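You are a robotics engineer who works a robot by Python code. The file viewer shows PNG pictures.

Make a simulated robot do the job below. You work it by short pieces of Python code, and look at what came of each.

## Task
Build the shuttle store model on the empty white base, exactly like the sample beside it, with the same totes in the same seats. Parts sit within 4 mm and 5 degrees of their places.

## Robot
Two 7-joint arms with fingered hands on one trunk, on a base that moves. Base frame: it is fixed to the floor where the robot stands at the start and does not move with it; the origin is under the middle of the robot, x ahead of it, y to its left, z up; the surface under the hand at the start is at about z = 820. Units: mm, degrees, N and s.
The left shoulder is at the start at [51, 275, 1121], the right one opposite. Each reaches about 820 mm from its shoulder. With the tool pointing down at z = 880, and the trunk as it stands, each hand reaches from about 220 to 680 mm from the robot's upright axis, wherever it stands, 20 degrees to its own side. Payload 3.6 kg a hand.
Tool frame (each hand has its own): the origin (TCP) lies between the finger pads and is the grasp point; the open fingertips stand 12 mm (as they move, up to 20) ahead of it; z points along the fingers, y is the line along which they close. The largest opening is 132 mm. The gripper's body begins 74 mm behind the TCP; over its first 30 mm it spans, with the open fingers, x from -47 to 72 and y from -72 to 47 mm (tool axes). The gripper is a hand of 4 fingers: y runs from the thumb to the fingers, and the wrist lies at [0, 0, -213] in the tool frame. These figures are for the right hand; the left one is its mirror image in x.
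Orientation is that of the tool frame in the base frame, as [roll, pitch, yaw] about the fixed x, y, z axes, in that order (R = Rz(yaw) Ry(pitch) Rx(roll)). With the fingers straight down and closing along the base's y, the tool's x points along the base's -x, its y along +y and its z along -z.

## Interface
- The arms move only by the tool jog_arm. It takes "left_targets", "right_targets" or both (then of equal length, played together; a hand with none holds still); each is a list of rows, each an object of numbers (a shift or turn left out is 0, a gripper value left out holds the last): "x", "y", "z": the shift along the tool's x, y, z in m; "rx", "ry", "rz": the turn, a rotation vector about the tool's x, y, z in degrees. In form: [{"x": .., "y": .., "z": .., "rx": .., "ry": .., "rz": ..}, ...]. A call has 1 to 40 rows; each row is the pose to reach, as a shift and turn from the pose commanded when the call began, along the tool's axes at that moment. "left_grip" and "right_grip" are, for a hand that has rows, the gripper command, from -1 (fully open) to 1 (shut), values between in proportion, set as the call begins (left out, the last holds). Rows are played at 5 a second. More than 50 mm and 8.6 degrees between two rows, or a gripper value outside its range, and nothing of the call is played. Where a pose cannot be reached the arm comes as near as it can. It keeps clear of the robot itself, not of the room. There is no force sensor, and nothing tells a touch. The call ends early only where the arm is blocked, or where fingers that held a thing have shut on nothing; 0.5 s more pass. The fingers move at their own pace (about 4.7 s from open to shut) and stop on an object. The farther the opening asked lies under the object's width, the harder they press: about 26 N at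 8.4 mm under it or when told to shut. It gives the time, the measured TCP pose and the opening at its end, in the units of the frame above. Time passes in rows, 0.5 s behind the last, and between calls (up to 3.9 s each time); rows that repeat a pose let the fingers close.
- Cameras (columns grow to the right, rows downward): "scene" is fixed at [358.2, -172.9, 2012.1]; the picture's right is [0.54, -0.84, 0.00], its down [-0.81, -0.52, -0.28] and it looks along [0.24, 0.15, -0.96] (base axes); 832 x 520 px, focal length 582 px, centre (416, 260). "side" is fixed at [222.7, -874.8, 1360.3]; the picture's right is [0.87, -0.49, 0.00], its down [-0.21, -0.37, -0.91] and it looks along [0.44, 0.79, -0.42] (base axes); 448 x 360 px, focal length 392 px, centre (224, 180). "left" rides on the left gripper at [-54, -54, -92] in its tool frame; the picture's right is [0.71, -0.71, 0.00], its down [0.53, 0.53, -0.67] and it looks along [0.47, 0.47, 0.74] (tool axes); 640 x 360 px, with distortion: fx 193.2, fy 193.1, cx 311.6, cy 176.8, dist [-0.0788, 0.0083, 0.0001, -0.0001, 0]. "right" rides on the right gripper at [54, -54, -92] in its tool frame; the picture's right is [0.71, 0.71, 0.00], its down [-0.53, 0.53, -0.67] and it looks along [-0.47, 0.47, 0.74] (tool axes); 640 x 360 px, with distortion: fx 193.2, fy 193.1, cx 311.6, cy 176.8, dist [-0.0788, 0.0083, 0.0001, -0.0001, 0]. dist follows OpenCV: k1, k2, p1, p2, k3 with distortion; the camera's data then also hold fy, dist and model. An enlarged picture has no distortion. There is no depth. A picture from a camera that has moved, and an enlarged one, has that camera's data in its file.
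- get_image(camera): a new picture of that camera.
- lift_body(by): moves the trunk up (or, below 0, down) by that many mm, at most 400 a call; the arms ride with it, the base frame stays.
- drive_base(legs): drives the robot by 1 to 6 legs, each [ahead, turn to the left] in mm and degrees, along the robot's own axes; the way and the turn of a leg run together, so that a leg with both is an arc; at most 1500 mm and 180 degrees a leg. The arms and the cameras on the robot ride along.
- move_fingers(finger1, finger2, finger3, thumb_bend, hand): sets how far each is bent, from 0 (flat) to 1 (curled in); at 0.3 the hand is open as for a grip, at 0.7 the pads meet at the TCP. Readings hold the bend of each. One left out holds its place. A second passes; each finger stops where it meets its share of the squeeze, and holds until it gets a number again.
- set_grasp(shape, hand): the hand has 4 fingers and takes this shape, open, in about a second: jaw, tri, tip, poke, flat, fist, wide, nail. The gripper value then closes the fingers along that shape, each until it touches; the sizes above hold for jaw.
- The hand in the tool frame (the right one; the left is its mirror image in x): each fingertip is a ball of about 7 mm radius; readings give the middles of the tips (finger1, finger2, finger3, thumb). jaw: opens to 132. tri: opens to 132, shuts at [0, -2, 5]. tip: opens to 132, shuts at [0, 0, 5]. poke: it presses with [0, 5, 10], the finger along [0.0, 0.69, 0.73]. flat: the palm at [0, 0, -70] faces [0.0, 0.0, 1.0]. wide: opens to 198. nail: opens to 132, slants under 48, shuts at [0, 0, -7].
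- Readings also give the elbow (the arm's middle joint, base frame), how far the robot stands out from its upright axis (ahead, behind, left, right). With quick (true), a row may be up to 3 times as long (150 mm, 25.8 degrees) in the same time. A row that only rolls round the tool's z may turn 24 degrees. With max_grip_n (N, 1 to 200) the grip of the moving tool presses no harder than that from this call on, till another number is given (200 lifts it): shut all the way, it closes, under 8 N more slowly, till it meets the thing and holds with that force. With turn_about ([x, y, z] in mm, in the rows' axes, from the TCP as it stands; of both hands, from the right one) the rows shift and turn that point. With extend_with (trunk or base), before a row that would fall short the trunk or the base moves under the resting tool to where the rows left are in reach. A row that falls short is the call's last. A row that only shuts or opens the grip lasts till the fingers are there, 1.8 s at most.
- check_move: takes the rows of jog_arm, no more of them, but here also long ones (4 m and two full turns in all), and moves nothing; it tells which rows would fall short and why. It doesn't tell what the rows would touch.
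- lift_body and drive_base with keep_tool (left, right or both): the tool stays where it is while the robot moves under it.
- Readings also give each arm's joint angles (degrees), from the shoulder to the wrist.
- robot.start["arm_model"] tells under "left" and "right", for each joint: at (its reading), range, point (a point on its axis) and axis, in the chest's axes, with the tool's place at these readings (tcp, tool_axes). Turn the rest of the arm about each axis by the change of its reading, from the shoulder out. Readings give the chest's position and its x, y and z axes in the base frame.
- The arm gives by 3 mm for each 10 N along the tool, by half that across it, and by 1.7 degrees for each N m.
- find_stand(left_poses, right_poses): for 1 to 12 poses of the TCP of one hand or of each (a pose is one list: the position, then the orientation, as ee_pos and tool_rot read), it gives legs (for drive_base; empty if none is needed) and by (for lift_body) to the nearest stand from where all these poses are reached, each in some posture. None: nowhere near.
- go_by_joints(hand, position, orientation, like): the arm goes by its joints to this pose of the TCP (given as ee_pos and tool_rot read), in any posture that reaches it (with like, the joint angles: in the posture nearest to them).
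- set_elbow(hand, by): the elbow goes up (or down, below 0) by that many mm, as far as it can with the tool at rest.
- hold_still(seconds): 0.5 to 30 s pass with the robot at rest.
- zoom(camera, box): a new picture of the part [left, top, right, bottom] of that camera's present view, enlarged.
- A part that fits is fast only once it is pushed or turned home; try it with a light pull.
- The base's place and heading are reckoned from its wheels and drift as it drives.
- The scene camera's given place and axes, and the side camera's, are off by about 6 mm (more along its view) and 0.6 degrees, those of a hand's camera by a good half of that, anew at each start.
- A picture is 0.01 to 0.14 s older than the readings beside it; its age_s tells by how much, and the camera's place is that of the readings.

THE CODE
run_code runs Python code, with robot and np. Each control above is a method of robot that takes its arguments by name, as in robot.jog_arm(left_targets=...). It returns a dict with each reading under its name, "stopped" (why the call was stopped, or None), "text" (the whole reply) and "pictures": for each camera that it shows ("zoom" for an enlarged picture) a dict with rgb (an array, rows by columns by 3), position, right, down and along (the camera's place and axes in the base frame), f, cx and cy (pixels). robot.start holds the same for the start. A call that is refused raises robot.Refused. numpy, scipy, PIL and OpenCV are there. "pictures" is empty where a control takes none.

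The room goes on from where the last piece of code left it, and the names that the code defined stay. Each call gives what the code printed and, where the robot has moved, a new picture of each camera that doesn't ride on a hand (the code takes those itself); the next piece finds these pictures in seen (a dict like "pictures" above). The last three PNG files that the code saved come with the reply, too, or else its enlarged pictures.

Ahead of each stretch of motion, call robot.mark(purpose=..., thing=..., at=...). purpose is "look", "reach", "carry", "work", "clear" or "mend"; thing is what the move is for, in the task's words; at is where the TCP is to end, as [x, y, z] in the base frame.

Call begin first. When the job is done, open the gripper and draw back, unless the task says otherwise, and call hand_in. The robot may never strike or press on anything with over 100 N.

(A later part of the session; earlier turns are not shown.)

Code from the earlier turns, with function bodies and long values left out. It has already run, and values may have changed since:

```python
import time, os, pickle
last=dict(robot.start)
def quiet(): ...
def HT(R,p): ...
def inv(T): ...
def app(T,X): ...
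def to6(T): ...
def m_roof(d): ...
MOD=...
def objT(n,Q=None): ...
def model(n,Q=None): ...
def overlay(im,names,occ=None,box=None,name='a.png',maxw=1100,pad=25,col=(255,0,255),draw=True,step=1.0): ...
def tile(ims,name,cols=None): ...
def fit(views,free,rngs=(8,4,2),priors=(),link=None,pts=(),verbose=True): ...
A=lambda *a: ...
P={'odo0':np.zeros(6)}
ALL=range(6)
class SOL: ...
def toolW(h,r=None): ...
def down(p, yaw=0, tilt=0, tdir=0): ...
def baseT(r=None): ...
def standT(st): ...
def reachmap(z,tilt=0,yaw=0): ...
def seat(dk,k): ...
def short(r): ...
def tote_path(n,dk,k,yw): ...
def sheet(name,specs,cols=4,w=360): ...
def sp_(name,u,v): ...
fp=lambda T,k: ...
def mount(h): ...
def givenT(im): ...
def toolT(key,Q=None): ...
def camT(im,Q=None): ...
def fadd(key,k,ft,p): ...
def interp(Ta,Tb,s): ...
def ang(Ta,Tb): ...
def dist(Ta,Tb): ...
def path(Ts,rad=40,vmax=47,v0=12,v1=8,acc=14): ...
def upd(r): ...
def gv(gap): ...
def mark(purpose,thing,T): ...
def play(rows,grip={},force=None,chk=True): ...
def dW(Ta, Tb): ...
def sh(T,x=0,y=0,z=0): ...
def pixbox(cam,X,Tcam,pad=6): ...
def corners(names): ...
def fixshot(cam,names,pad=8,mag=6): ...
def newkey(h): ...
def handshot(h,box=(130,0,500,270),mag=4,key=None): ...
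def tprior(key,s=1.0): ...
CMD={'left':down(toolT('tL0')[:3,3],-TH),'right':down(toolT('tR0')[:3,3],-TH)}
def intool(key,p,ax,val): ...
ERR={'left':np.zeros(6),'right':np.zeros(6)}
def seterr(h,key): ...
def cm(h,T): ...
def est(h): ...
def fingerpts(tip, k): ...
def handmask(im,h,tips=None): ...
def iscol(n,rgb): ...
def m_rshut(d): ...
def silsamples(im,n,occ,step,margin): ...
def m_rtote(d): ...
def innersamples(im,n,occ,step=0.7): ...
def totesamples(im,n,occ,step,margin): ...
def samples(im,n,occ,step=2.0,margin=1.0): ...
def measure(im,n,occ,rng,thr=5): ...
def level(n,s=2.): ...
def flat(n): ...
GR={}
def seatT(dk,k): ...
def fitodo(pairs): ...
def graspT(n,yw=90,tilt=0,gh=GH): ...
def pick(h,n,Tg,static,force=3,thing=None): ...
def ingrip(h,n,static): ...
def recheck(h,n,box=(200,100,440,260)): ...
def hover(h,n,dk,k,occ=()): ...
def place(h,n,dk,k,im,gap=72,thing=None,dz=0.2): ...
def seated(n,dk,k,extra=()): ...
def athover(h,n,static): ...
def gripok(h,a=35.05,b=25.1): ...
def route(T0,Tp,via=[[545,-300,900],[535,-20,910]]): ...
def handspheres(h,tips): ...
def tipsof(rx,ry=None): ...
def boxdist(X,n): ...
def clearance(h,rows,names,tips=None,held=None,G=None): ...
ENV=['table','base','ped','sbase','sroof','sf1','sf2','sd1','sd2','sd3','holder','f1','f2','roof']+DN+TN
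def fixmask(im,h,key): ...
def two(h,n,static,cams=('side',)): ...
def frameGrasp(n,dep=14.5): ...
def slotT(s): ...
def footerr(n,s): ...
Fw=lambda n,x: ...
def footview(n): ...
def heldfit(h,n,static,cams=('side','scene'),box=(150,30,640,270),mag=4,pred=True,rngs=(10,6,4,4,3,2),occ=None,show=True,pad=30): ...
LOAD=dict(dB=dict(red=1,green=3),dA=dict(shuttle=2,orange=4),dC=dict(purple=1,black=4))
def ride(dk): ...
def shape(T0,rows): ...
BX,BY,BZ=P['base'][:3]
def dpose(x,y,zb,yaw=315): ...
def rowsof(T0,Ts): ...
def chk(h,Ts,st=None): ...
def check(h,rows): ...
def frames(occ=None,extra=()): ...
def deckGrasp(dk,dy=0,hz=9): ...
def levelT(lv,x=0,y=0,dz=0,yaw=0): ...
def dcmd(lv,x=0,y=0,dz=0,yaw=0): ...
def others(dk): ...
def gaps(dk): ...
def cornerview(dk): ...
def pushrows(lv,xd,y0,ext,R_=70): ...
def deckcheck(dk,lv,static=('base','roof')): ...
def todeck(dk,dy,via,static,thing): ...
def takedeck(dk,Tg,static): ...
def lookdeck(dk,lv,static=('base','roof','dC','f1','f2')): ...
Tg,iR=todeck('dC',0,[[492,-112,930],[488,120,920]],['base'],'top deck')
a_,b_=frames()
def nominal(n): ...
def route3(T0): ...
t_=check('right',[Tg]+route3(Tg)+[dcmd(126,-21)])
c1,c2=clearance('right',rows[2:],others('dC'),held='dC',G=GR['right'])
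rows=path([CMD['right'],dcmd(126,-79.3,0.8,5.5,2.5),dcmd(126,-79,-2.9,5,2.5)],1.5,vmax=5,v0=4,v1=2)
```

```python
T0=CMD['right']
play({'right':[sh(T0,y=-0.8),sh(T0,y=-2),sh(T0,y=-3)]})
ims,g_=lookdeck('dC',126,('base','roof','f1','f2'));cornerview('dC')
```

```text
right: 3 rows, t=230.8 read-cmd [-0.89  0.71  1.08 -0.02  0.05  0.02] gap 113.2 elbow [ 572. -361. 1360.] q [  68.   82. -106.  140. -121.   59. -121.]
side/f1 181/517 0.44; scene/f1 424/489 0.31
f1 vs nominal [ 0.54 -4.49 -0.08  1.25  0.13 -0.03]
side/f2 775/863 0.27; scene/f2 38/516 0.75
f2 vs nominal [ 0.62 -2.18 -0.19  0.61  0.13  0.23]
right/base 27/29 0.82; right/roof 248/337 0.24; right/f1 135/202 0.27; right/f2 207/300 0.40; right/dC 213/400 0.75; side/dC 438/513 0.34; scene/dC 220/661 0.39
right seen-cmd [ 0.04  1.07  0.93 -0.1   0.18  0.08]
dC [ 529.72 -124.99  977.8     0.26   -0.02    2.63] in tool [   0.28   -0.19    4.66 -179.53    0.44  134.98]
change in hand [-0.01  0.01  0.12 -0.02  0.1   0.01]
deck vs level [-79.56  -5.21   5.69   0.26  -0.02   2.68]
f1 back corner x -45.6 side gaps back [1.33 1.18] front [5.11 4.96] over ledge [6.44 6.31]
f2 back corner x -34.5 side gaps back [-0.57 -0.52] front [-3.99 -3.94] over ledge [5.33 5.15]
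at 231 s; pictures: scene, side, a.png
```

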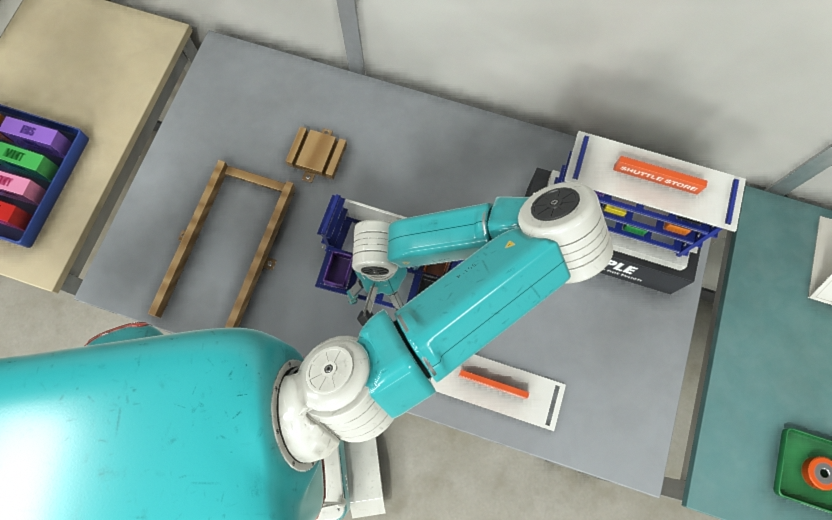

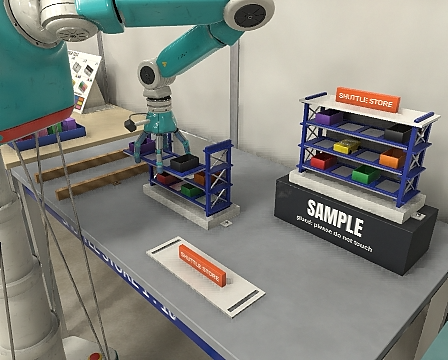

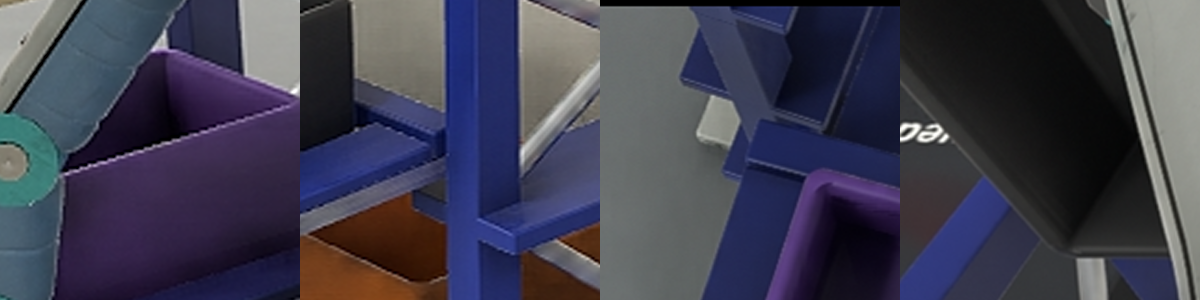

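```python
play({'right':path([CMD['right'],dcmd(126,-78,-5.4,5.3,2.0),dcmd(126,-74.5,-4.1,5,0)],1,vmax=5,v0=4,v1=3)})
ims,g_=lookdeck('dC',126,('base','roof','f1','f2'));cornerview('dC')
```

```text
right: 5 rows, t=232.3 read-cmd [-1.48  0.52  1.37  0.16  0.24  0.1 ] gap 114.1 elbow [ 574. -360. 1358.] q [  68.   82. -105.  140. -120.   59. -120.]
side/f1 172/513 0.43; scene/f1 423/471 0.29
f1 vs nominal [ 0.39 -4.35  0.08  1.21  0.09 -0.05]
side/f2 780/870 0.28; scene/f2 38/528 0.78
f2 vs nominal [ 0.58 -3.67 -0.21  1.05  0.13  0.23]
right/base 24/39 0.98; right/roof 328/420 0.27; right/f1 162/234 0.44; right/f2 204/292 0.44; right/dC 201/400 0.70; side/dC 425/500 0.33; scene/dC 215/615 0.28
right seen-cmd [-0.62  0.55  0.75  0.13  0.35  0.19]
dC [ 534.18 -124.45  976.76    0.18    0.08    0.05] in tool [   0.13   -0.21    4.82 -179.57    0.53  135.  ]
change in hand [ 0.09 -0.13 -0.16 -0.05 -0.09 -0.01]
deck vs level [-75.09  -4.67   4.65   0.18   0.08   0.1 ]
f1 back corner x -35.6 side gaps back [2.59 2.44] front [2.8  2.65] over ledge [5.07 5.06]
f2 back corner x -35.3 side gaps back [-0.94 -0.81] front [-0.76 -0.63] over ledge [4.37 4.31]
at 232 s; pictures: scene, side, a.png
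```

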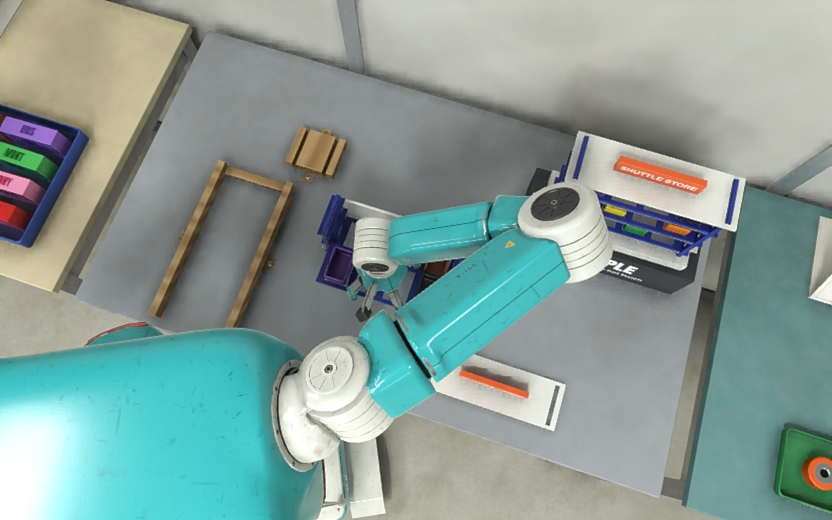

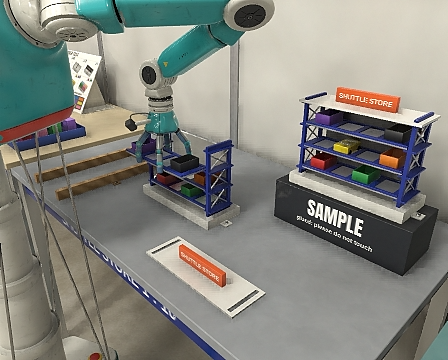

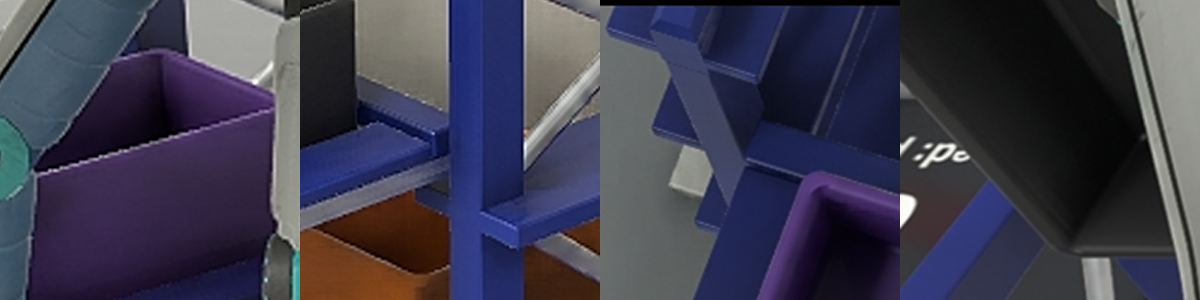

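```python
ERR['right']=A(0.2,0.9,0.5,0.05,0.1,0.08)
rows=path([CMD['right'],dcmd(126,-66,-3.2,5),dcmd(126,-40,0.7,5),dcmd(126,-21,-0.2,4),dcmd(126,-21,-0.2,-0.3)],4,vmax=12,v0=6,v1=2.5)
c_=clearance('right',[levelT(126,-21)@inv(GR['right'])]*2,others('dC'),tips=tipsof(70))
play({'right':rows})
ims,g_=lookdeck('dC',126,('base','f1','f2'));cornerview('dC')
```

```text
hand clear {'base': 5.6, 'dA': 38.9, 'dC': -8.7, 'orange': 22.0, 'shuttle': 25.1}
right: 9 rows, t=234.6 read-cmd [-0.03  0.88  2.67  0.19 -0.01  0.08] gap 114.0 elbow [ 578. -352. 1365.] q [  71.   81. -105.  129. -111.   55. -130.]
side/f1 295/471 0.25; scene/f1 363/453 0.29
f1 vs nominal [ 0.36 -0.41 -0.07  0.12  0.07 -0.06]
side/f2 760/843 0.32; scene/f2 84/753 0.84
f2 vs nominal [ 0.06 -0.25  0.08  0.05 -0.01  0.18]
right/base 187/226 0.37; right/f1 249/384 0.57; right/f2 256/407 0.49; right/dC 204/399 0.89; side/dC 382/476 0.39; scene/dC 277/531 0.41
right seen-cmd [-0.32 -0.17  1.01  0.16 -0.11  0.18]
dC [ 587.87 -120.48  972.53   -0.     -0.11    0.07] in tool [   0.44    0.25    4.6  -179.69    0.43  134.98]
change in hand [ 0.1   0.55  0.22 -0.12  0.1   0.02]
deck vs level [-21.4   -0.7    0.43  -0.    -0.11   0.11]
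f1 back corner x 18.1 side gaps back [1.34 1.32] front [1.57 1.56] over ledge [0.7  0.45]
f2 back corner x 18.8 side gaps back [0.49 0.5 ] front [0.59 0.6 ] over ledge [0.53 0.39]
at 235 s; pictures: scene, side, a.png
```

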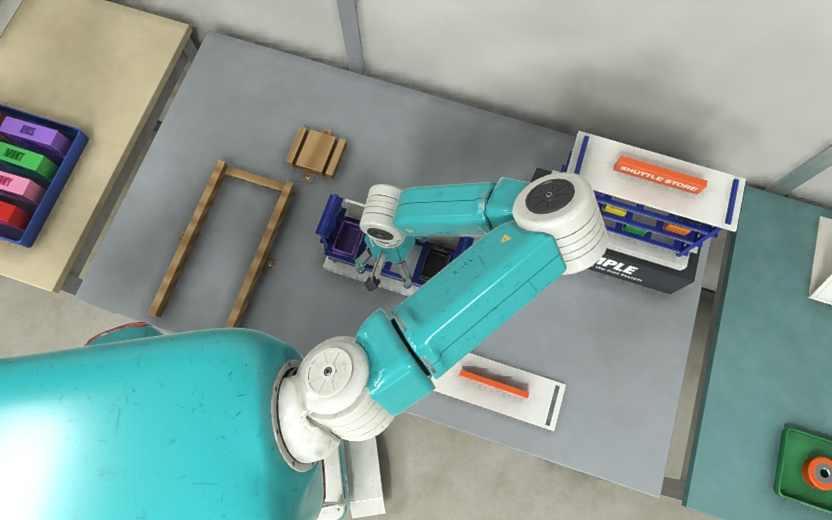

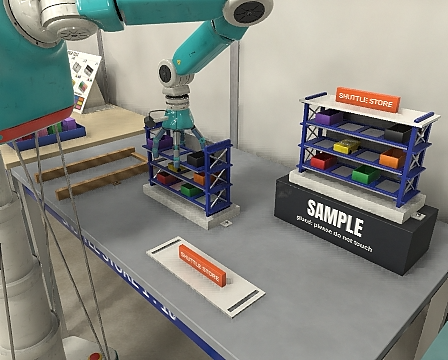

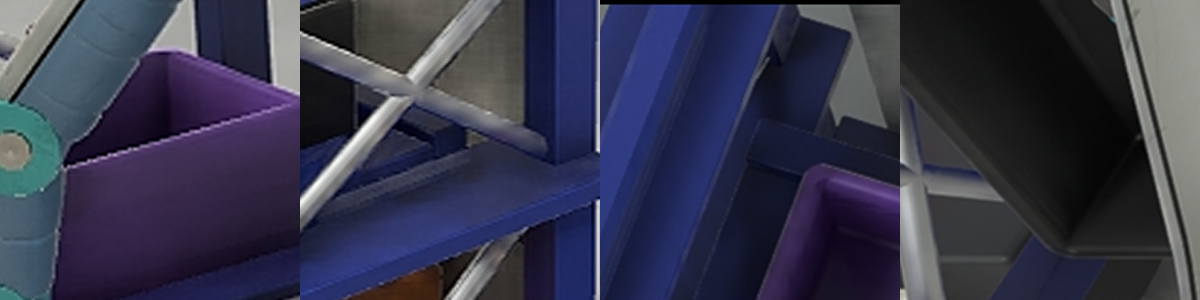

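```python
mark('clear','top deck',sh(CMD['right'],z=64))
play({'right':[CMD['right']]},{'right':gv(126)});print(last['right_fingertips'])
tp=np.array(last['right_fingertips']);assert np.abs(tp[:,:2]).max(1).min()>67
r=upd(robot.lift_body(by=64));assert not r['stopped']
for h_ in CMD:CMD[h_]=sh(CMD[h_],z=64)
print(dW(toolW('right'),CMD['right']),r['chest position'],r['trunk travel left (down, up)'],r['right_joint angles'])
iR=handshot('right',(0,0,640,330),3);frames()
fit([(iR,['base','f1','f2','dC'],ENV[1:])],{iR['key']:ALL,'dC':[0,1,5]},(12,8,5,3,2),[tprior(iR['key'])]);seterr('right',iR['key']);print(dW(objT('dC'),levelT(126)))
off=40+70*0.7071+7.0;zt=BZ+126+7.5;T0=CMD['right']
Ta=cm('right',down([BX-22-off-6,BY,zt],315));Tb=cm('right',down([BX-off,BY+0.3,zt],315))
ra=path([T0,sh(Ta,z=45),Ta],12,vmax=35);rb=path([Ta,Tb],vmax=8,v0=6,v1=3)
c_=clearance('right',ra,ENV);print(check('right',ra+rb));quiet()
```

```text
right: 1 rows, t=235.9 read-cmd [-0.33  0.95  2.47  0.26  0.07  0.08] gap 125.2 elbow [ 578. -352. 1365.] q [  71.   81. -105.  129. -111.   55. -131.]
[[70.0, -0.3, 6.4], [0.4, 69.2, 4.8], [-68.7, -0.1, 6.0], [0.1, -69.7, 5.5]]
[-0.61  0.61 -0.83  0.19  0.14  0.08] [146.7, 95.7, 1393.1] [-672.0, 4.0] [47.8, 80.8, -77.0, 128.8, -111.8, 66.7, -135.8]
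side/f1 373/469 0.21; scene/f1 402/453 0.32
f1 vs nominal [ 0.39 -0.18 -0.08  0.05  0.07 -0.05]
side/f2 762/845 0.32; scene/f2 192/750 0.53
f2 vs nominal [ 0.18  0.06  0.01 -0.02  0.03  0.18]
right/base 182/238 0.13; right/f1 134/189 0.30; right/f2 190/271 0.58; right/dC 403/642 0.44
right seen-cmd [-0.07  0.49 -0.82  0.26  0.02  0.18]
[-21.46  -0.82   0.43  -0.    -0.11   0.09]
hand clear {'base': 25.3, 'dC': 6.1, 'purple': 20.3, 'black': 19.2}
every row is in reach
at 237 s; pictures: scene, side, q.png
```

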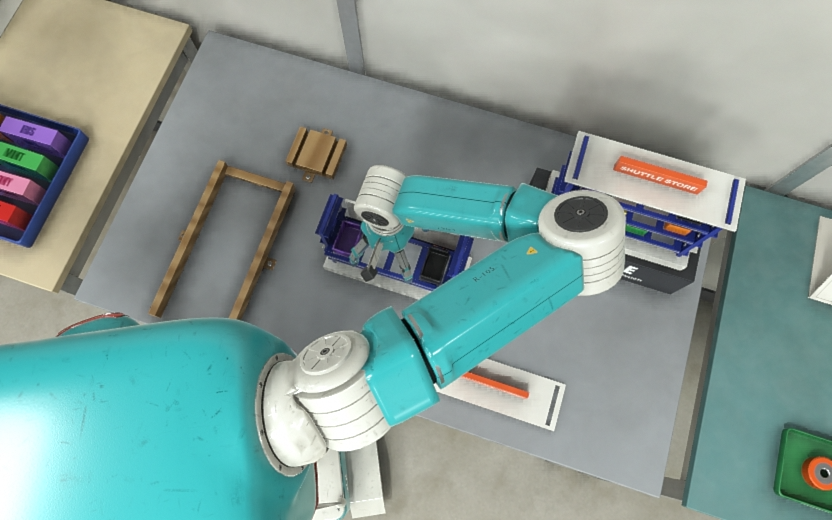

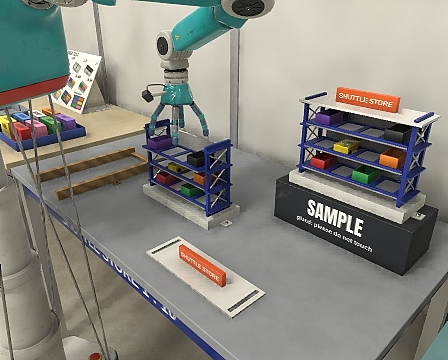

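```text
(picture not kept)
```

```python
mark('work','top deck',Tb)
play({'right':ra+rb});print(last['right_fingertips'])
ims=deckcheck('dC',126,('base','roof'))
```

```text
right: 15 rows, t=240.5 read-cmd [-0.93  0.32  2.62  0.26 -0.12  0.03] gap 125.8 elbow [ 552. -374. 1327.] q [  37.   74.  -82.  134. -132.   67. -121.]
[[70.0, -0.3, 6.4], [0.0, 69.0, 5.0], [-68.9, -0.2, 5.8], [0.1, -69.7, 5.5]]
right/base 70/98 0.04; right/roof 377/498 0.21; side/dC 335/440 0.44; scene/dC 226/649 0.29; right/dC 203/295 0.51
right seen-cmd [-0.74  0.36  0.69  0.08 -0.18  0.21]
deck vs level [ 0.08 -1.08  0.33 -0.02 -0.12 -0.05] tool x -97.16458355457473
side/f1 171/526 0.52; scene/f1 444/508 0.29
f1 vs nominal [ 0.41 -0.24 -0.02  0.07  0.09 -0.05]
side/f2 749/840 0.31; scene/f2 61/755 0.48
f2 vs nominal [ 0.23  0.42 -0.02 -0.13  0.03  0.17]
f1 back corner x 39.9 side gaps back [1.92 1.91] front [1.92 1.91] over ledge [0.57 0.27]
f2 back corner x 39.8 side gaps back [-0.51 -0.53] front [-0.2  -0.21] over ledge [0.6  0.39]
at 241 s; pictures: scene, side, a.png
```

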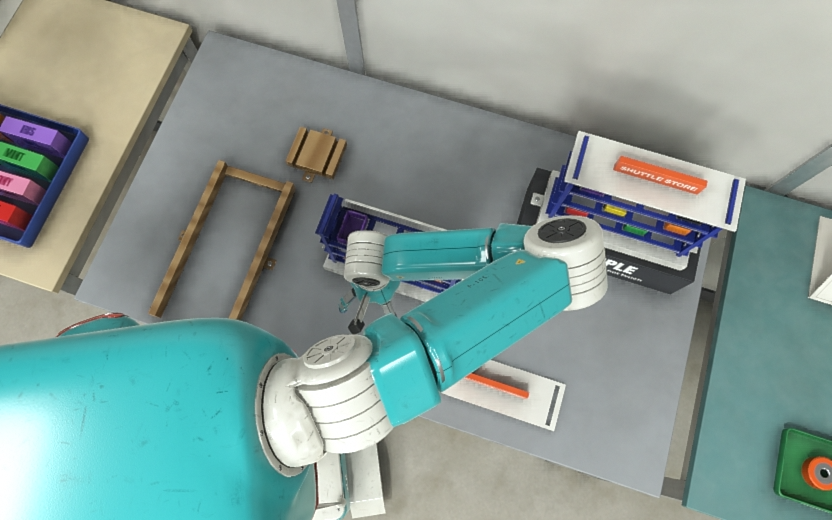

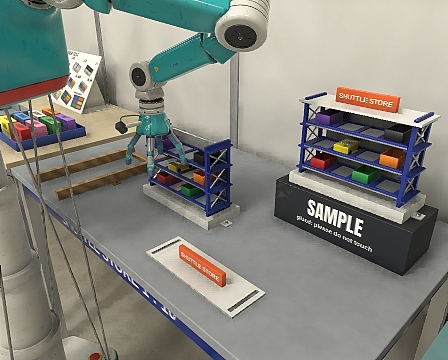

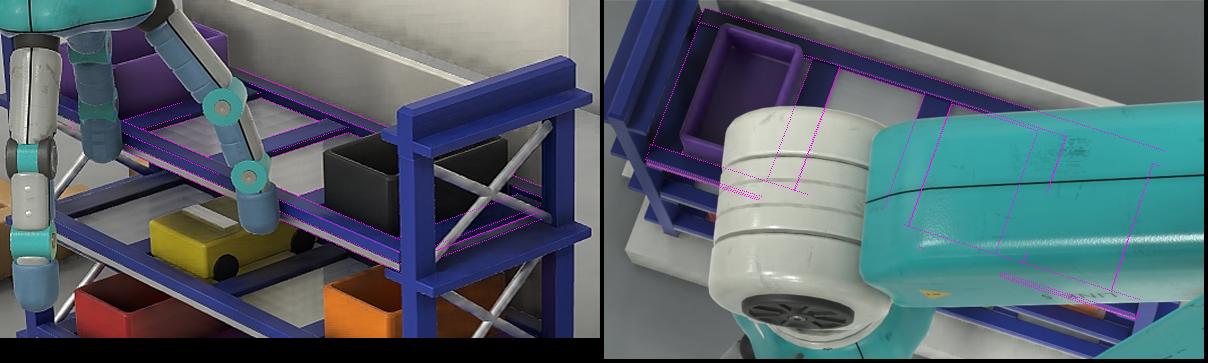

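```python
ERR['right']=A(-0.3,1.2,0.3,0.2,0,0.1)
Tg=down(app(objT('roof'),[0,0,28]),135+P['roof'][5]);Tc=cm('right',Tg);T0=CMD['right'];GR['right']=inv(Tg)@objT('roof')
def rcmd(x=0,y=0,z=0): return cm('right',sh(nominal('roof'),x,y,z)@inv(GR['right']))
def route4(T0): return path([T0,sh(T0,z=45),rcmd(-125,-300,-40),rcmd(-95,-290,45),rcmd(-15,-170,45),rcmd(0,0,40),rcmd(0,0,15)],[25,60,40,60,15],vmax=32,v0=4,v1=4)
rows=path([T0,sh(T0,x=-22),down([470,-270,950],215),sh(Tc,z=60),sh(Tc,z=28)],[10,80,15])
t_=check('right',rows+[Tc]+route4(Tc)[1::2]+[rcmd()]);print(len(rows),t_);assert 'every' in t_
c_=clearance('right',rows[1:],ENV);assert min(c_.values())>3
clearance('right',route4(Tc)[2:],ENV,tips=tipsof(14),held='roof',G=GR['right'])
mark('reach','roof',Tg)
play({'right':rows},{'right':gv(40)},force=30);print(last['right_fingertips'])
iR=handshot('right',(0,0,640,280),3)
fit([(iR,['roof'],[])],{iR['key']:ALL},(12,8,5,3,2),[tprior(iR['key'])]);seterr('right',iR['key'])
overlay(iR,['roof'],name='a.png',box=[0,0,9999,9999],maxw=900)
a_,b_=frames()
for n in('dC','purple','black','dA','shuttle','orange','dB','red','green'):
    p0=P[n].copy();fit([(v,[n],ENV[1:]) for v in(a_,b_)],{n:ALL},(5,4,3,2),[(n,p0,[2]*6)],verbose=False);print(n,dW(objT(n),nominal(n)))
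tile([overlay(v,['f1','f2'],name=None,maxw=600,draw=False) for v in(a_,b_)],'b.png')
```

```text
Traceback (most recent call last):
  File "code113", line 7, in <module>
    t_=check('right',rows+[Tc]+route4(Tc)[1::2]+[rcmd()]);print(len(rows),t_);assert 'every' in t_
Refused: the rows must be a list of 1 to 40 entries
at 241 s; pictures: none, as the robot has not moved
```

```python
import inspect
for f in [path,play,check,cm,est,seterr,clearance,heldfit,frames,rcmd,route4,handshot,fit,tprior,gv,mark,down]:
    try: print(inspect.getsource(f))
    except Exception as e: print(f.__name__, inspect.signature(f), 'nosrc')
print(len(rows), len(route4(Tc)))
print(P['roof'], P.get('sroof'))
print(np.round(Tg,2)); print(np.round(rcmd(),2))
```

```text
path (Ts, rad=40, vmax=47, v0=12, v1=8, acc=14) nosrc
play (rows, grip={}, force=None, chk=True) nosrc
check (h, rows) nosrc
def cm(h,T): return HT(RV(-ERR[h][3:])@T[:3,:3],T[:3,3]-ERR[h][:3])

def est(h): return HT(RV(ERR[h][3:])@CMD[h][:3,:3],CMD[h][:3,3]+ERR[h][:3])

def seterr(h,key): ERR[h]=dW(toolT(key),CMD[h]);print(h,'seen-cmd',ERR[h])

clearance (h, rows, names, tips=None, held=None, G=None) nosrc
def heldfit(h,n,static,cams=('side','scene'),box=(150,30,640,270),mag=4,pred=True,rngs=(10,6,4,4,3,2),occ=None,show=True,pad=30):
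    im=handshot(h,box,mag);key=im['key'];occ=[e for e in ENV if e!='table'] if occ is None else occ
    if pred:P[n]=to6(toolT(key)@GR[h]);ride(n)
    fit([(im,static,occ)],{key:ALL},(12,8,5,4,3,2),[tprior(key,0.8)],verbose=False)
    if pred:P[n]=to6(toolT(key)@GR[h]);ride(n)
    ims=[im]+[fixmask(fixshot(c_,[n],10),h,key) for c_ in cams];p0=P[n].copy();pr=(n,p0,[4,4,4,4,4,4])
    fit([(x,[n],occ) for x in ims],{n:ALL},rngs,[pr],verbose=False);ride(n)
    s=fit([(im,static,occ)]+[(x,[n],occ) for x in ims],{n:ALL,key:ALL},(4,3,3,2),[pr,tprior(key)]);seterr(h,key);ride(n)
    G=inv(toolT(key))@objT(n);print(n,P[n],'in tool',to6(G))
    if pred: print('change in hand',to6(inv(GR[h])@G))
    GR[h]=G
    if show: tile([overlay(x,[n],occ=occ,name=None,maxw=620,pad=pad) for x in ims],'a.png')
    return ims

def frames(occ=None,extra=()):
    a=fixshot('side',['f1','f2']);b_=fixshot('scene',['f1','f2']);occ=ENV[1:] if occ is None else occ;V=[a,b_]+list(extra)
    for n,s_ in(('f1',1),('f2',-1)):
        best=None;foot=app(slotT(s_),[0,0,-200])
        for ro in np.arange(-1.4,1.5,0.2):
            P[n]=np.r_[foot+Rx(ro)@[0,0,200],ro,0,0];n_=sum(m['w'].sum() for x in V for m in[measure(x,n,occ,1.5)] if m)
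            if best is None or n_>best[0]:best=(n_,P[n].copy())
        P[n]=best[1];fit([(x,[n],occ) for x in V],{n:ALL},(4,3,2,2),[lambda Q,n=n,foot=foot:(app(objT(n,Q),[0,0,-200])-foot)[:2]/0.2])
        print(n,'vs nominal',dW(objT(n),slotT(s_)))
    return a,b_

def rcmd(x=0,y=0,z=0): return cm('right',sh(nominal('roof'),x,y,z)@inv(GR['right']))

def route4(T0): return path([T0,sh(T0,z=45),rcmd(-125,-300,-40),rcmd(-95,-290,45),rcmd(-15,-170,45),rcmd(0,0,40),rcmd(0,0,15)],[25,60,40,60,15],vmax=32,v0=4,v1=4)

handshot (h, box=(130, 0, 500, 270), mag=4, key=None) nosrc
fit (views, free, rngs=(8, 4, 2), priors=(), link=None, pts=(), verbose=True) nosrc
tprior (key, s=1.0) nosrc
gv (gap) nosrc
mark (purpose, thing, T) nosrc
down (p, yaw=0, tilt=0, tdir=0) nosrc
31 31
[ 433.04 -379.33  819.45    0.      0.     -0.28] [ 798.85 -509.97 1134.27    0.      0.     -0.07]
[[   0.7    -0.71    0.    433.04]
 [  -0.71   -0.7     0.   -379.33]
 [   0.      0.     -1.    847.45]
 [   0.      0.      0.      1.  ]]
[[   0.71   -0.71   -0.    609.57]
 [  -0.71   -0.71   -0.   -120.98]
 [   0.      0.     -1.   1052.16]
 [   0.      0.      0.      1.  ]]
at 241 s; pictures: none, as the robot has not moved
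```

```python
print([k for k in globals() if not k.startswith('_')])
try: print(M['roof'])
except Exception as e: print(e)
print(check('right',rows[1::2]+[Tc]+route4(Tc)[2::3]+[rcmd()]))
a=fixshot('side',['roof']);b=fixshot('scene',['roof']);c=fixshot('side',['sroof']);d=fixshot('scene',['sroof'])
tile([overlay(a,['roof'],name=None,maxw=600),overlay(b,['roof'],name=None,maxw=600),overlay(c,['sroof'],name=None,maxw=600),overlay(d,['sroof'],name=None,maxw=600)],'a.png')
for T in rows: print(np.round(to6(T),1))
```

```text
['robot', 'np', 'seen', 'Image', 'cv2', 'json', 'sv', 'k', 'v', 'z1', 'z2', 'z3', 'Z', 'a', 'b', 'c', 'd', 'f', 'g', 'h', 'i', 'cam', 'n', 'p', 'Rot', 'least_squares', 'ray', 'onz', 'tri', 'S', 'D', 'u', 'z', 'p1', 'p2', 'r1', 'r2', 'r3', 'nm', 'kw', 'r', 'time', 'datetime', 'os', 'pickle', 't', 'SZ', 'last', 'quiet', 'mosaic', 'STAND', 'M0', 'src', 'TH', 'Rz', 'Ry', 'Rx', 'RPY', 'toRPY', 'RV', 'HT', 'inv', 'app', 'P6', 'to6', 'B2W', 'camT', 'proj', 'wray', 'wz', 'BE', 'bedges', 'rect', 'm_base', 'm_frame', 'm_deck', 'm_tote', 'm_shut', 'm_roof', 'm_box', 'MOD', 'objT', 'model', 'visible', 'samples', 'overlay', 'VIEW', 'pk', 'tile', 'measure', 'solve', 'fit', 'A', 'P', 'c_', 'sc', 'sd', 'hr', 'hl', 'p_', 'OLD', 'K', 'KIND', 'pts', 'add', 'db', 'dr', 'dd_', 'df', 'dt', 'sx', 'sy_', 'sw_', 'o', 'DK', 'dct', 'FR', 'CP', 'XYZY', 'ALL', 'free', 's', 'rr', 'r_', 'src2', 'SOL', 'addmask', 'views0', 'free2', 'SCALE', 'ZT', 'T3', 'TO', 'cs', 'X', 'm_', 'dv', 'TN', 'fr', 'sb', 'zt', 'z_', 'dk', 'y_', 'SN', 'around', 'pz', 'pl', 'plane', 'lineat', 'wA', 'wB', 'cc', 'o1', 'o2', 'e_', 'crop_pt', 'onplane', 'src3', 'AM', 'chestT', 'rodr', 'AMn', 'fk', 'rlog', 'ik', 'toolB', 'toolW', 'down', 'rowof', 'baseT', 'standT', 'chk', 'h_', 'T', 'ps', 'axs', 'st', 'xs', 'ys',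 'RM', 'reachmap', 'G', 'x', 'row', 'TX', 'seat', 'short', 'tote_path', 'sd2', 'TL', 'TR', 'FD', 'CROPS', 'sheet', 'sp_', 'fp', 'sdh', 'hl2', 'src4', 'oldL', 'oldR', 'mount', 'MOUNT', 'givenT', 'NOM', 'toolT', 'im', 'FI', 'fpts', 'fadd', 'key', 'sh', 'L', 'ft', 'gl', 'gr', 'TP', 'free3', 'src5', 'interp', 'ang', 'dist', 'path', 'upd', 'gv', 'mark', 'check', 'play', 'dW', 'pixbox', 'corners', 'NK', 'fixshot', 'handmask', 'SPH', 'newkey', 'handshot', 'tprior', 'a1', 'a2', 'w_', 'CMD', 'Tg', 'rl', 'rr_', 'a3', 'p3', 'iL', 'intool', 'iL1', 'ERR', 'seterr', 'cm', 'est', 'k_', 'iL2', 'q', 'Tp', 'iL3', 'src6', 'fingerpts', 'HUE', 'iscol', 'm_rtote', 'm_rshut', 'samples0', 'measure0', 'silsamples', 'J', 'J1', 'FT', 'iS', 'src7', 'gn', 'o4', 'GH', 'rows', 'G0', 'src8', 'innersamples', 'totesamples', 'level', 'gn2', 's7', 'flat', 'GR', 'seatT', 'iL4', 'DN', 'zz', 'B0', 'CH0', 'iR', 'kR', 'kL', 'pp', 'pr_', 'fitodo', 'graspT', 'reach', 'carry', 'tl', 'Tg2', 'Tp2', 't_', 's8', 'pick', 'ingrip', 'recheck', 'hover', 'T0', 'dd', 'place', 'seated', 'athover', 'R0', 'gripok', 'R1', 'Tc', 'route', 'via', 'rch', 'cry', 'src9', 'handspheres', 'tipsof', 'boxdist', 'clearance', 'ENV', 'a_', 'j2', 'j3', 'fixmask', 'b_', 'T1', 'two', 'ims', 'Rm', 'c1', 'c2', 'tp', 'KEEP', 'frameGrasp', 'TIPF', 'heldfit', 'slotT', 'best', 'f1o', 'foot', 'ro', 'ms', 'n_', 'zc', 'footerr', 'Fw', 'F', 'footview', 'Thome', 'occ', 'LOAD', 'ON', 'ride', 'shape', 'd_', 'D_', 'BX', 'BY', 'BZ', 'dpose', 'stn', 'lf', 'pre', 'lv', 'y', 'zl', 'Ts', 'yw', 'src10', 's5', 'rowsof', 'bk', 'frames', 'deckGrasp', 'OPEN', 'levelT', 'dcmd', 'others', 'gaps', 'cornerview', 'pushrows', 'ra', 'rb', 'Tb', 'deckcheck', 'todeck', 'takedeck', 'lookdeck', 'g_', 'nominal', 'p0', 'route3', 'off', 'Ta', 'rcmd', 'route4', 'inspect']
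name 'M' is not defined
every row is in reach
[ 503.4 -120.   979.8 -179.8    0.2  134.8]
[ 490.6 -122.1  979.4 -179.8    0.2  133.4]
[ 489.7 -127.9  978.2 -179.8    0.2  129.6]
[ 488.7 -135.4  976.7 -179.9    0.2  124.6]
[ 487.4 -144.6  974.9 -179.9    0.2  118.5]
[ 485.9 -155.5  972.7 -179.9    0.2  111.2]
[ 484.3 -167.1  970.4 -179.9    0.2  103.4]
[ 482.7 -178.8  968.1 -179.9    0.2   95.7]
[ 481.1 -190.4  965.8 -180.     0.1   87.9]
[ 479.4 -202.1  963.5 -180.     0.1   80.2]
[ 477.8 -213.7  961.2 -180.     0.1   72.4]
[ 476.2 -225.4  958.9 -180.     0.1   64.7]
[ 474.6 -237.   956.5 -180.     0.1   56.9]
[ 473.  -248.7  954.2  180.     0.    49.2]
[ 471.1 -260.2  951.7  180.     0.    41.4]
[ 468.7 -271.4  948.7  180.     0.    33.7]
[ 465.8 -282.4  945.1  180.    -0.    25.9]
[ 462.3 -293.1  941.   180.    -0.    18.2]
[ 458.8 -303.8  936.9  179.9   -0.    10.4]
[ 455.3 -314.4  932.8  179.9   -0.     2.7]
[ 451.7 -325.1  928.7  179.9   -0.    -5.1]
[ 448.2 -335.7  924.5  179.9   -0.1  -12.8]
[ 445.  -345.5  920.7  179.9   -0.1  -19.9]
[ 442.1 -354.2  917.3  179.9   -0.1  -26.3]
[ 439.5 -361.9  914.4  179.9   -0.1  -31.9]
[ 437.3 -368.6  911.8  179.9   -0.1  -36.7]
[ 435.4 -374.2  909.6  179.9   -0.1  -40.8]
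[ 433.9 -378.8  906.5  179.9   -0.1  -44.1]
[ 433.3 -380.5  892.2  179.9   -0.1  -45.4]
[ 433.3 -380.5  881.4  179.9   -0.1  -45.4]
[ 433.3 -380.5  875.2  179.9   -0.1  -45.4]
at 241 s; pictures: scene, side
```

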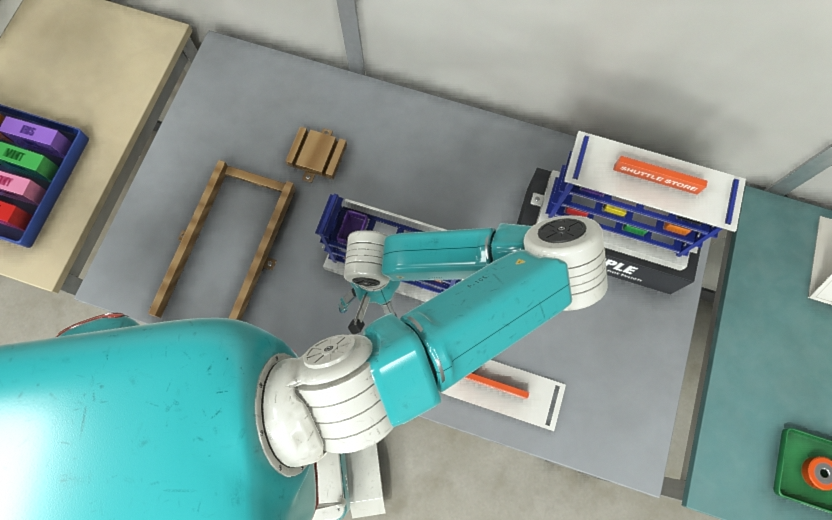

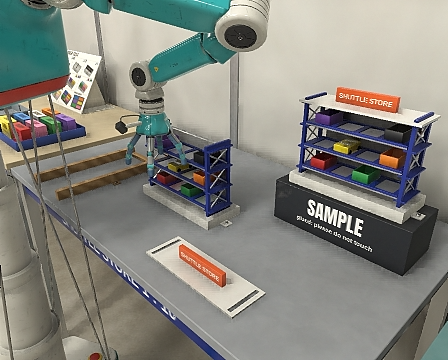

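```python
print(MOD['roof'] if 'roof' in MOD else MOD.keys())
T0=CMD['right']
for yw in (315,225,135):
    Tg_=down(app(objT('roof'),[0,0,28]),yw+P['roof'][5]);Tc_=cm('right',Tg_);G_=inv(Tg_)@objT('roof')
    rc=lambda x=0,y=0,z=0: cm('right',sh(nominal('roof'),x,y,z)@inv(G_))
    rr_=path([T0,sh(T0,x=-22),down([470,-270,950],(315+yw)/2),sh(Tc_,z=60),sh(Tc_,z=28)],[10,80,15])
    r4=path([Tc_,sh(Tc_,z=45),rc(-125,-300,-40),rc(-95,-290,45),rc(-15,-170,45),rc(0,0,40),rc(0,0,15)],[25,60,40,60,15],vmax=32,v0=4,v1=4)
    print(yw,len(rr_),check('right',rr_[1::2]+[Tc_]+r4[2::3]+[rc()]))
print(last.keys() if isinstance(last,dict) else type(last))
quiet()
```

```text
<function m_roof at 0x7f94bd3e8fe0>
315 14 right hand would fall short: row 14, 15, 16, 17, 18, 19 (row 14: joint 2, 5 at its end (1 is at the shoulder); short by 35.0 mm and 0.0 degrees; another posture of the arm reaches the last pose; with extend_with the robot looks for a place from which the rows are in reach)
225 20 every row is in reach
135 31 every row is in reach
dict_keys(['stopped', 'text', 'clock', 'left_ee_pos', 'left_tool_rot', 'left_finger_gap', 'left_shape', 'left_bend', 'left_fingertips', 'left_joint angles', 'left_elbow', 'right_ee_pos', 'right_tool_rot', 'right_finger_gap', 'right_shape', 'right_bend', 'right_fingertips', 'right_joint angles', 'right_elbow', 'trunk travel left (down, up)', 'robot x, y, heading', 'stands out', 'chest position', 'chest axes', 'pictures', 'arm_model', "left joints allow a turn about the tool's z of", "right joints allow a turn about the tool's z of", 'stopped in row 7 (left hand)'])
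at 241 s; pictures: scene, side, q.png
```

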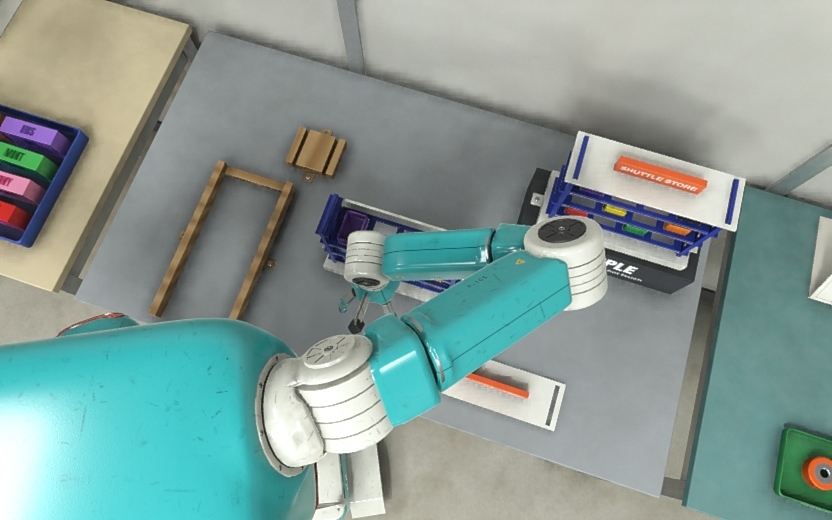

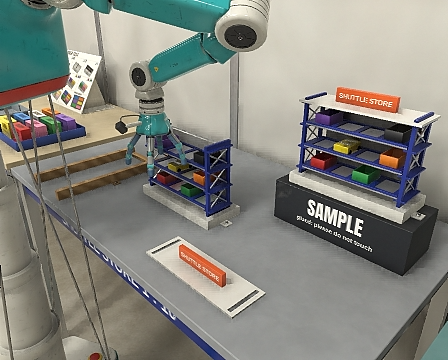

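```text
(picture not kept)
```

```python
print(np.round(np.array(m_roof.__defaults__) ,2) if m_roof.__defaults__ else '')
m=model('roof');print(type(m), len(m)); print(m[1] if isinstance(m,tuple) else m)
print(ENV)
print(clearance('right',rows,[e for e in ENV if e!='table'],tips=tipsof(last) if 0 else None))
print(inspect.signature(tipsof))
print(clearance('right',route4(Tc)[3:],[e for e in ENV if e not in('roof',)],held='roof',G=GR['right']))
for T in route4(Tc): print(np.round(to6(T),1))
```

```text
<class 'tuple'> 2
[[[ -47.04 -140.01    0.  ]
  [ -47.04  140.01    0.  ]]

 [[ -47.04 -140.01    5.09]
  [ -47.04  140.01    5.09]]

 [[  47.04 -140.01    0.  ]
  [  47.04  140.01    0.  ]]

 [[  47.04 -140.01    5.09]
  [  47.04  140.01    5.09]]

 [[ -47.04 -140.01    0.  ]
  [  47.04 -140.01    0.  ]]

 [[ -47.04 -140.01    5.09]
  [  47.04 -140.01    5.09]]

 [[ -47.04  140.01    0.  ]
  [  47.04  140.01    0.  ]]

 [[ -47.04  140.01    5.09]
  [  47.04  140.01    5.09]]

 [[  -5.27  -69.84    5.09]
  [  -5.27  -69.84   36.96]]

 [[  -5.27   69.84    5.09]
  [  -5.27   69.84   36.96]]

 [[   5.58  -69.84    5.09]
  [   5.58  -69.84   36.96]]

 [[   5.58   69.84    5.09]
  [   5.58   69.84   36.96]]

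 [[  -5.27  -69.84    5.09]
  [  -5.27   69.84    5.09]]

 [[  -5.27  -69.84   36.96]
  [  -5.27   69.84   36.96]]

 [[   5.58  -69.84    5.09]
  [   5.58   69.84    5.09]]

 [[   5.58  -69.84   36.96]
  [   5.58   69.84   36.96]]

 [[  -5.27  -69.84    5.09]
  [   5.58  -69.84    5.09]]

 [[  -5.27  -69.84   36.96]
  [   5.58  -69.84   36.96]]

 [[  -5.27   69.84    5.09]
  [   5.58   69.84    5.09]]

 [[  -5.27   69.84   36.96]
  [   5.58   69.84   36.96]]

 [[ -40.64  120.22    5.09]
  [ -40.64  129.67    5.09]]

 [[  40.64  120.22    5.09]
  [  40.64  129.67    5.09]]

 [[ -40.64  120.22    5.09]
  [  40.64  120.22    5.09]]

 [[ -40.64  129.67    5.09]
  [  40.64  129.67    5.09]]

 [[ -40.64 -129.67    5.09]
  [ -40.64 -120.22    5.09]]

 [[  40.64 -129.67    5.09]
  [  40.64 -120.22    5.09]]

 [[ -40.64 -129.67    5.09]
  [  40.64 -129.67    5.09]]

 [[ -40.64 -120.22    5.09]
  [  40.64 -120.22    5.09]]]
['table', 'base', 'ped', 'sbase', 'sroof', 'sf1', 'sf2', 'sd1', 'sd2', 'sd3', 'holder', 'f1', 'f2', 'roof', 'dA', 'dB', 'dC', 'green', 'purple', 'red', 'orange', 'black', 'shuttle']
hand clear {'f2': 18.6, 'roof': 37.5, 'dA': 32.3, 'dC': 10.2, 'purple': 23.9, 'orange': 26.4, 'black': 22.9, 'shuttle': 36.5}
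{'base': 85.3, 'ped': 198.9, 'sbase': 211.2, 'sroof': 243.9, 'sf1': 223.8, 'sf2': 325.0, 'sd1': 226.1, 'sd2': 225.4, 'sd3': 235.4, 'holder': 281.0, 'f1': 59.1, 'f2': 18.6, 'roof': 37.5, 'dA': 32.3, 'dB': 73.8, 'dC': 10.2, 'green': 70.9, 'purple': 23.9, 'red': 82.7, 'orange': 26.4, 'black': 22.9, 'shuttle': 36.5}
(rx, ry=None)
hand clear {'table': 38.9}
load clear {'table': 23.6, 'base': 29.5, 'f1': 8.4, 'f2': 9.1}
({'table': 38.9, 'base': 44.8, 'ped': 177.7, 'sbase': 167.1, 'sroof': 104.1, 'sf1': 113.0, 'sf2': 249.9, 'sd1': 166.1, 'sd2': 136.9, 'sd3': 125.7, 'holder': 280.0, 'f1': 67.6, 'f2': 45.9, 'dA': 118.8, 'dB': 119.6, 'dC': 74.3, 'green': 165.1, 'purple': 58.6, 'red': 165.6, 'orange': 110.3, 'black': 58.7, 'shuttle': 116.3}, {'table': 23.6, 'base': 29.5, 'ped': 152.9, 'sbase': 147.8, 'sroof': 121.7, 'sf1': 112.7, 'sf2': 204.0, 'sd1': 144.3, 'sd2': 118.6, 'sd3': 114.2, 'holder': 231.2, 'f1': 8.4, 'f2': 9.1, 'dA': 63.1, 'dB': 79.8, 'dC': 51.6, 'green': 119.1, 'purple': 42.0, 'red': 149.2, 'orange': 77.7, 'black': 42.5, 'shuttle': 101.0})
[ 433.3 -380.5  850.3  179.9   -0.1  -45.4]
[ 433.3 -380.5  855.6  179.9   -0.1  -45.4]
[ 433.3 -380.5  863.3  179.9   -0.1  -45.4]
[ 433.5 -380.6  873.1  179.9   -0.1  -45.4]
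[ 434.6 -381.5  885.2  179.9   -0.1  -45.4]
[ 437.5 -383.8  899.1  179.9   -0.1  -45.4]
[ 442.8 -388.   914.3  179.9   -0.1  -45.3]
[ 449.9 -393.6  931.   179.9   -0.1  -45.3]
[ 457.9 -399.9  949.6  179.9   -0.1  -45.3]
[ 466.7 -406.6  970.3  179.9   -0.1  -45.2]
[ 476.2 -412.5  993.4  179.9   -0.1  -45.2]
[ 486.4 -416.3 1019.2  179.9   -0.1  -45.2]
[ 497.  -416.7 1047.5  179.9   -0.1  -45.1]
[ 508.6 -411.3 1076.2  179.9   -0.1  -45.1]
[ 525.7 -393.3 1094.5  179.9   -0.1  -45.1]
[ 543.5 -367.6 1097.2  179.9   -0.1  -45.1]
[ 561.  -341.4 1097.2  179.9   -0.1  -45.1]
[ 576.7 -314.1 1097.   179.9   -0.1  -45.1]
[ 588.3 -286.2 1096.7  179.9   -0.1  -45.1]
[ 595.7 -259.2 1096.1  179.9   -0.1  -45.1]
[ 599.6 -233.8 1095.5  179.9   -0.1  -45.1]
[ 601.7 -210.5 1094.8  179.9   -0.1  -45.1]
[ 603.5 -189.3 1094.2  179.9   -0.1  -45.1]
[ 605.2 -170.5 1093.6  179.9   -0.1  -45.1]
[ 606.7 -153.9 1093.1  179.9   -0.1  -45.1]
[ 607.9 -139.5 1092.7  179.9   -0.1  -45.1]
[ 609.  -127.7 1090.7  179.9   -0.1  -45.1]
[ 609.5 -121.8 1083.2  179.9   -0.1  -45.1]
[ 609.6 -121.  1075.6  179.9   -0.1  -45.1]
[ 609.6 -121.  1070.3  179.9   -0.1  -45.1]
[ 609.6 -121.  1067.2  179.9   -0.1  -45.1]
at 241 s; pictures: none, as the robot has not moved
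```

```python
T0=CMD['right']
rows=path([T0,sh(T0,x=-26),down([455,-270,950],215),sh(Tc,z=60),sh(Tc,z=28)],[12,80,15])
print(len(rows));clearance('right',rows,[e for e in ENV if e!='table'])
mark('reach','roof',Tg)
r=play({'right':rows},{'right':gv(40)},force=30)
im=handshot('right',(0,0,640,360),2);key=im['key']
occ=[e for e in ENV if e!='table']
a=fixmask(fixshot('side',['roof'],10),'right',key);b=fixmask(fixshot('scene',['roof'],10),'right',key)
fit([(im,['roof'],occ)],{key:ALL},(12,8,5,4,3,2),[tprior(key,1.0)]);seterr('right',key)
tile([overlay(im,['roof'],occ=occ,name=None,maxw=1200),overlay(a,['roof'],occ=occ,name=None,maxw=600),overlay(b,['roof'],occ=occ,name=None,maxw=600)],'roof1.png')
print(last['right_fingertips'],last['right_finger_gap'])
```

```text
31
hand clear {'f2': 28.8, 'roof': 37.5, 'dA': 38.1, 'dC': 10.2, 'purple': 23.9, 'orange': 34.2, 'black': 24.8, 'shuttle': 37.6}
right: 31 rows, t=247.1 read-cmd [-1.63  1.26 -0.45  0.2   0.28 -0.06] gap 39.7 elbow [ 407. -481. 1359.] q [ -22.   87.  -57.  112. -151.   27.   38.]
right/roof 506/510 0.09
right seen-cmd [ 0.04  2.52 -1.07  0.29  0.28 -0.08]
[[26.8, 0.4, 4.6], [0.0, 25.6, 4.9], [-25.7, -0.1, 4.8], [0.5, -25.7, 5.5]] 39.7
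at 247 s; pictures: scene, side
```

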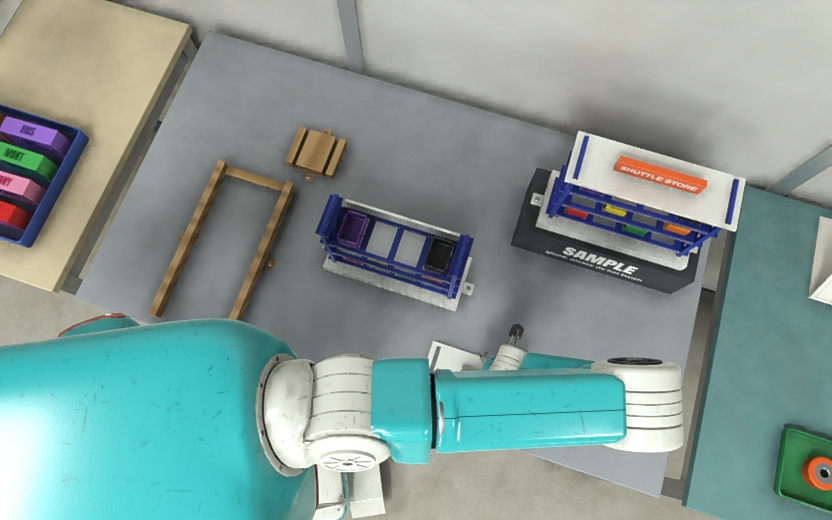

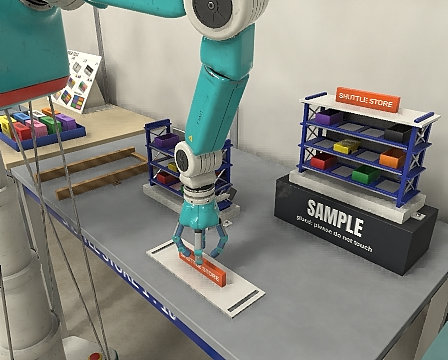

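```python
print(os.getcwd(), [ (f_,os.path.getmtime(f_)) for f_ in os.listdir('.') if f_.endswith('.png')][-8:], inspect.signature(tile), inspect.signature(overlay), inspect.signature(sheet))
fa,fb=frames()
quiet()
```

```text
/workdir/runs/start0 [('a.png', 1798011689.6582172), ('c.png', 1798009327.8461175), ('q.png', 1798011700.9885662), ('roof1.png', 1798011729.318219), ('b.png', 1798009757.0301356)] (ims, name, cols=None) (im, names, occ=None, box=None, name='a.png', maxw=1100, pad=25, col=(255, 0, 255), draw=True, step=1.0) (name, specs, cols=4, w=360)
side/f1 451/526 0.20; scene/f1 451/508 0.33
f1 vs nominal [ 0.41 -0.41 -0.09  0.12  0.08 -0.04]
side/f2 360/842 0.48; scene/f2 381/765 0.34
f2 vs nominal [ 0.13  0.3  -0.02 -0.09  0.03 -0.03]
at 247 s; pictures: q.png
```

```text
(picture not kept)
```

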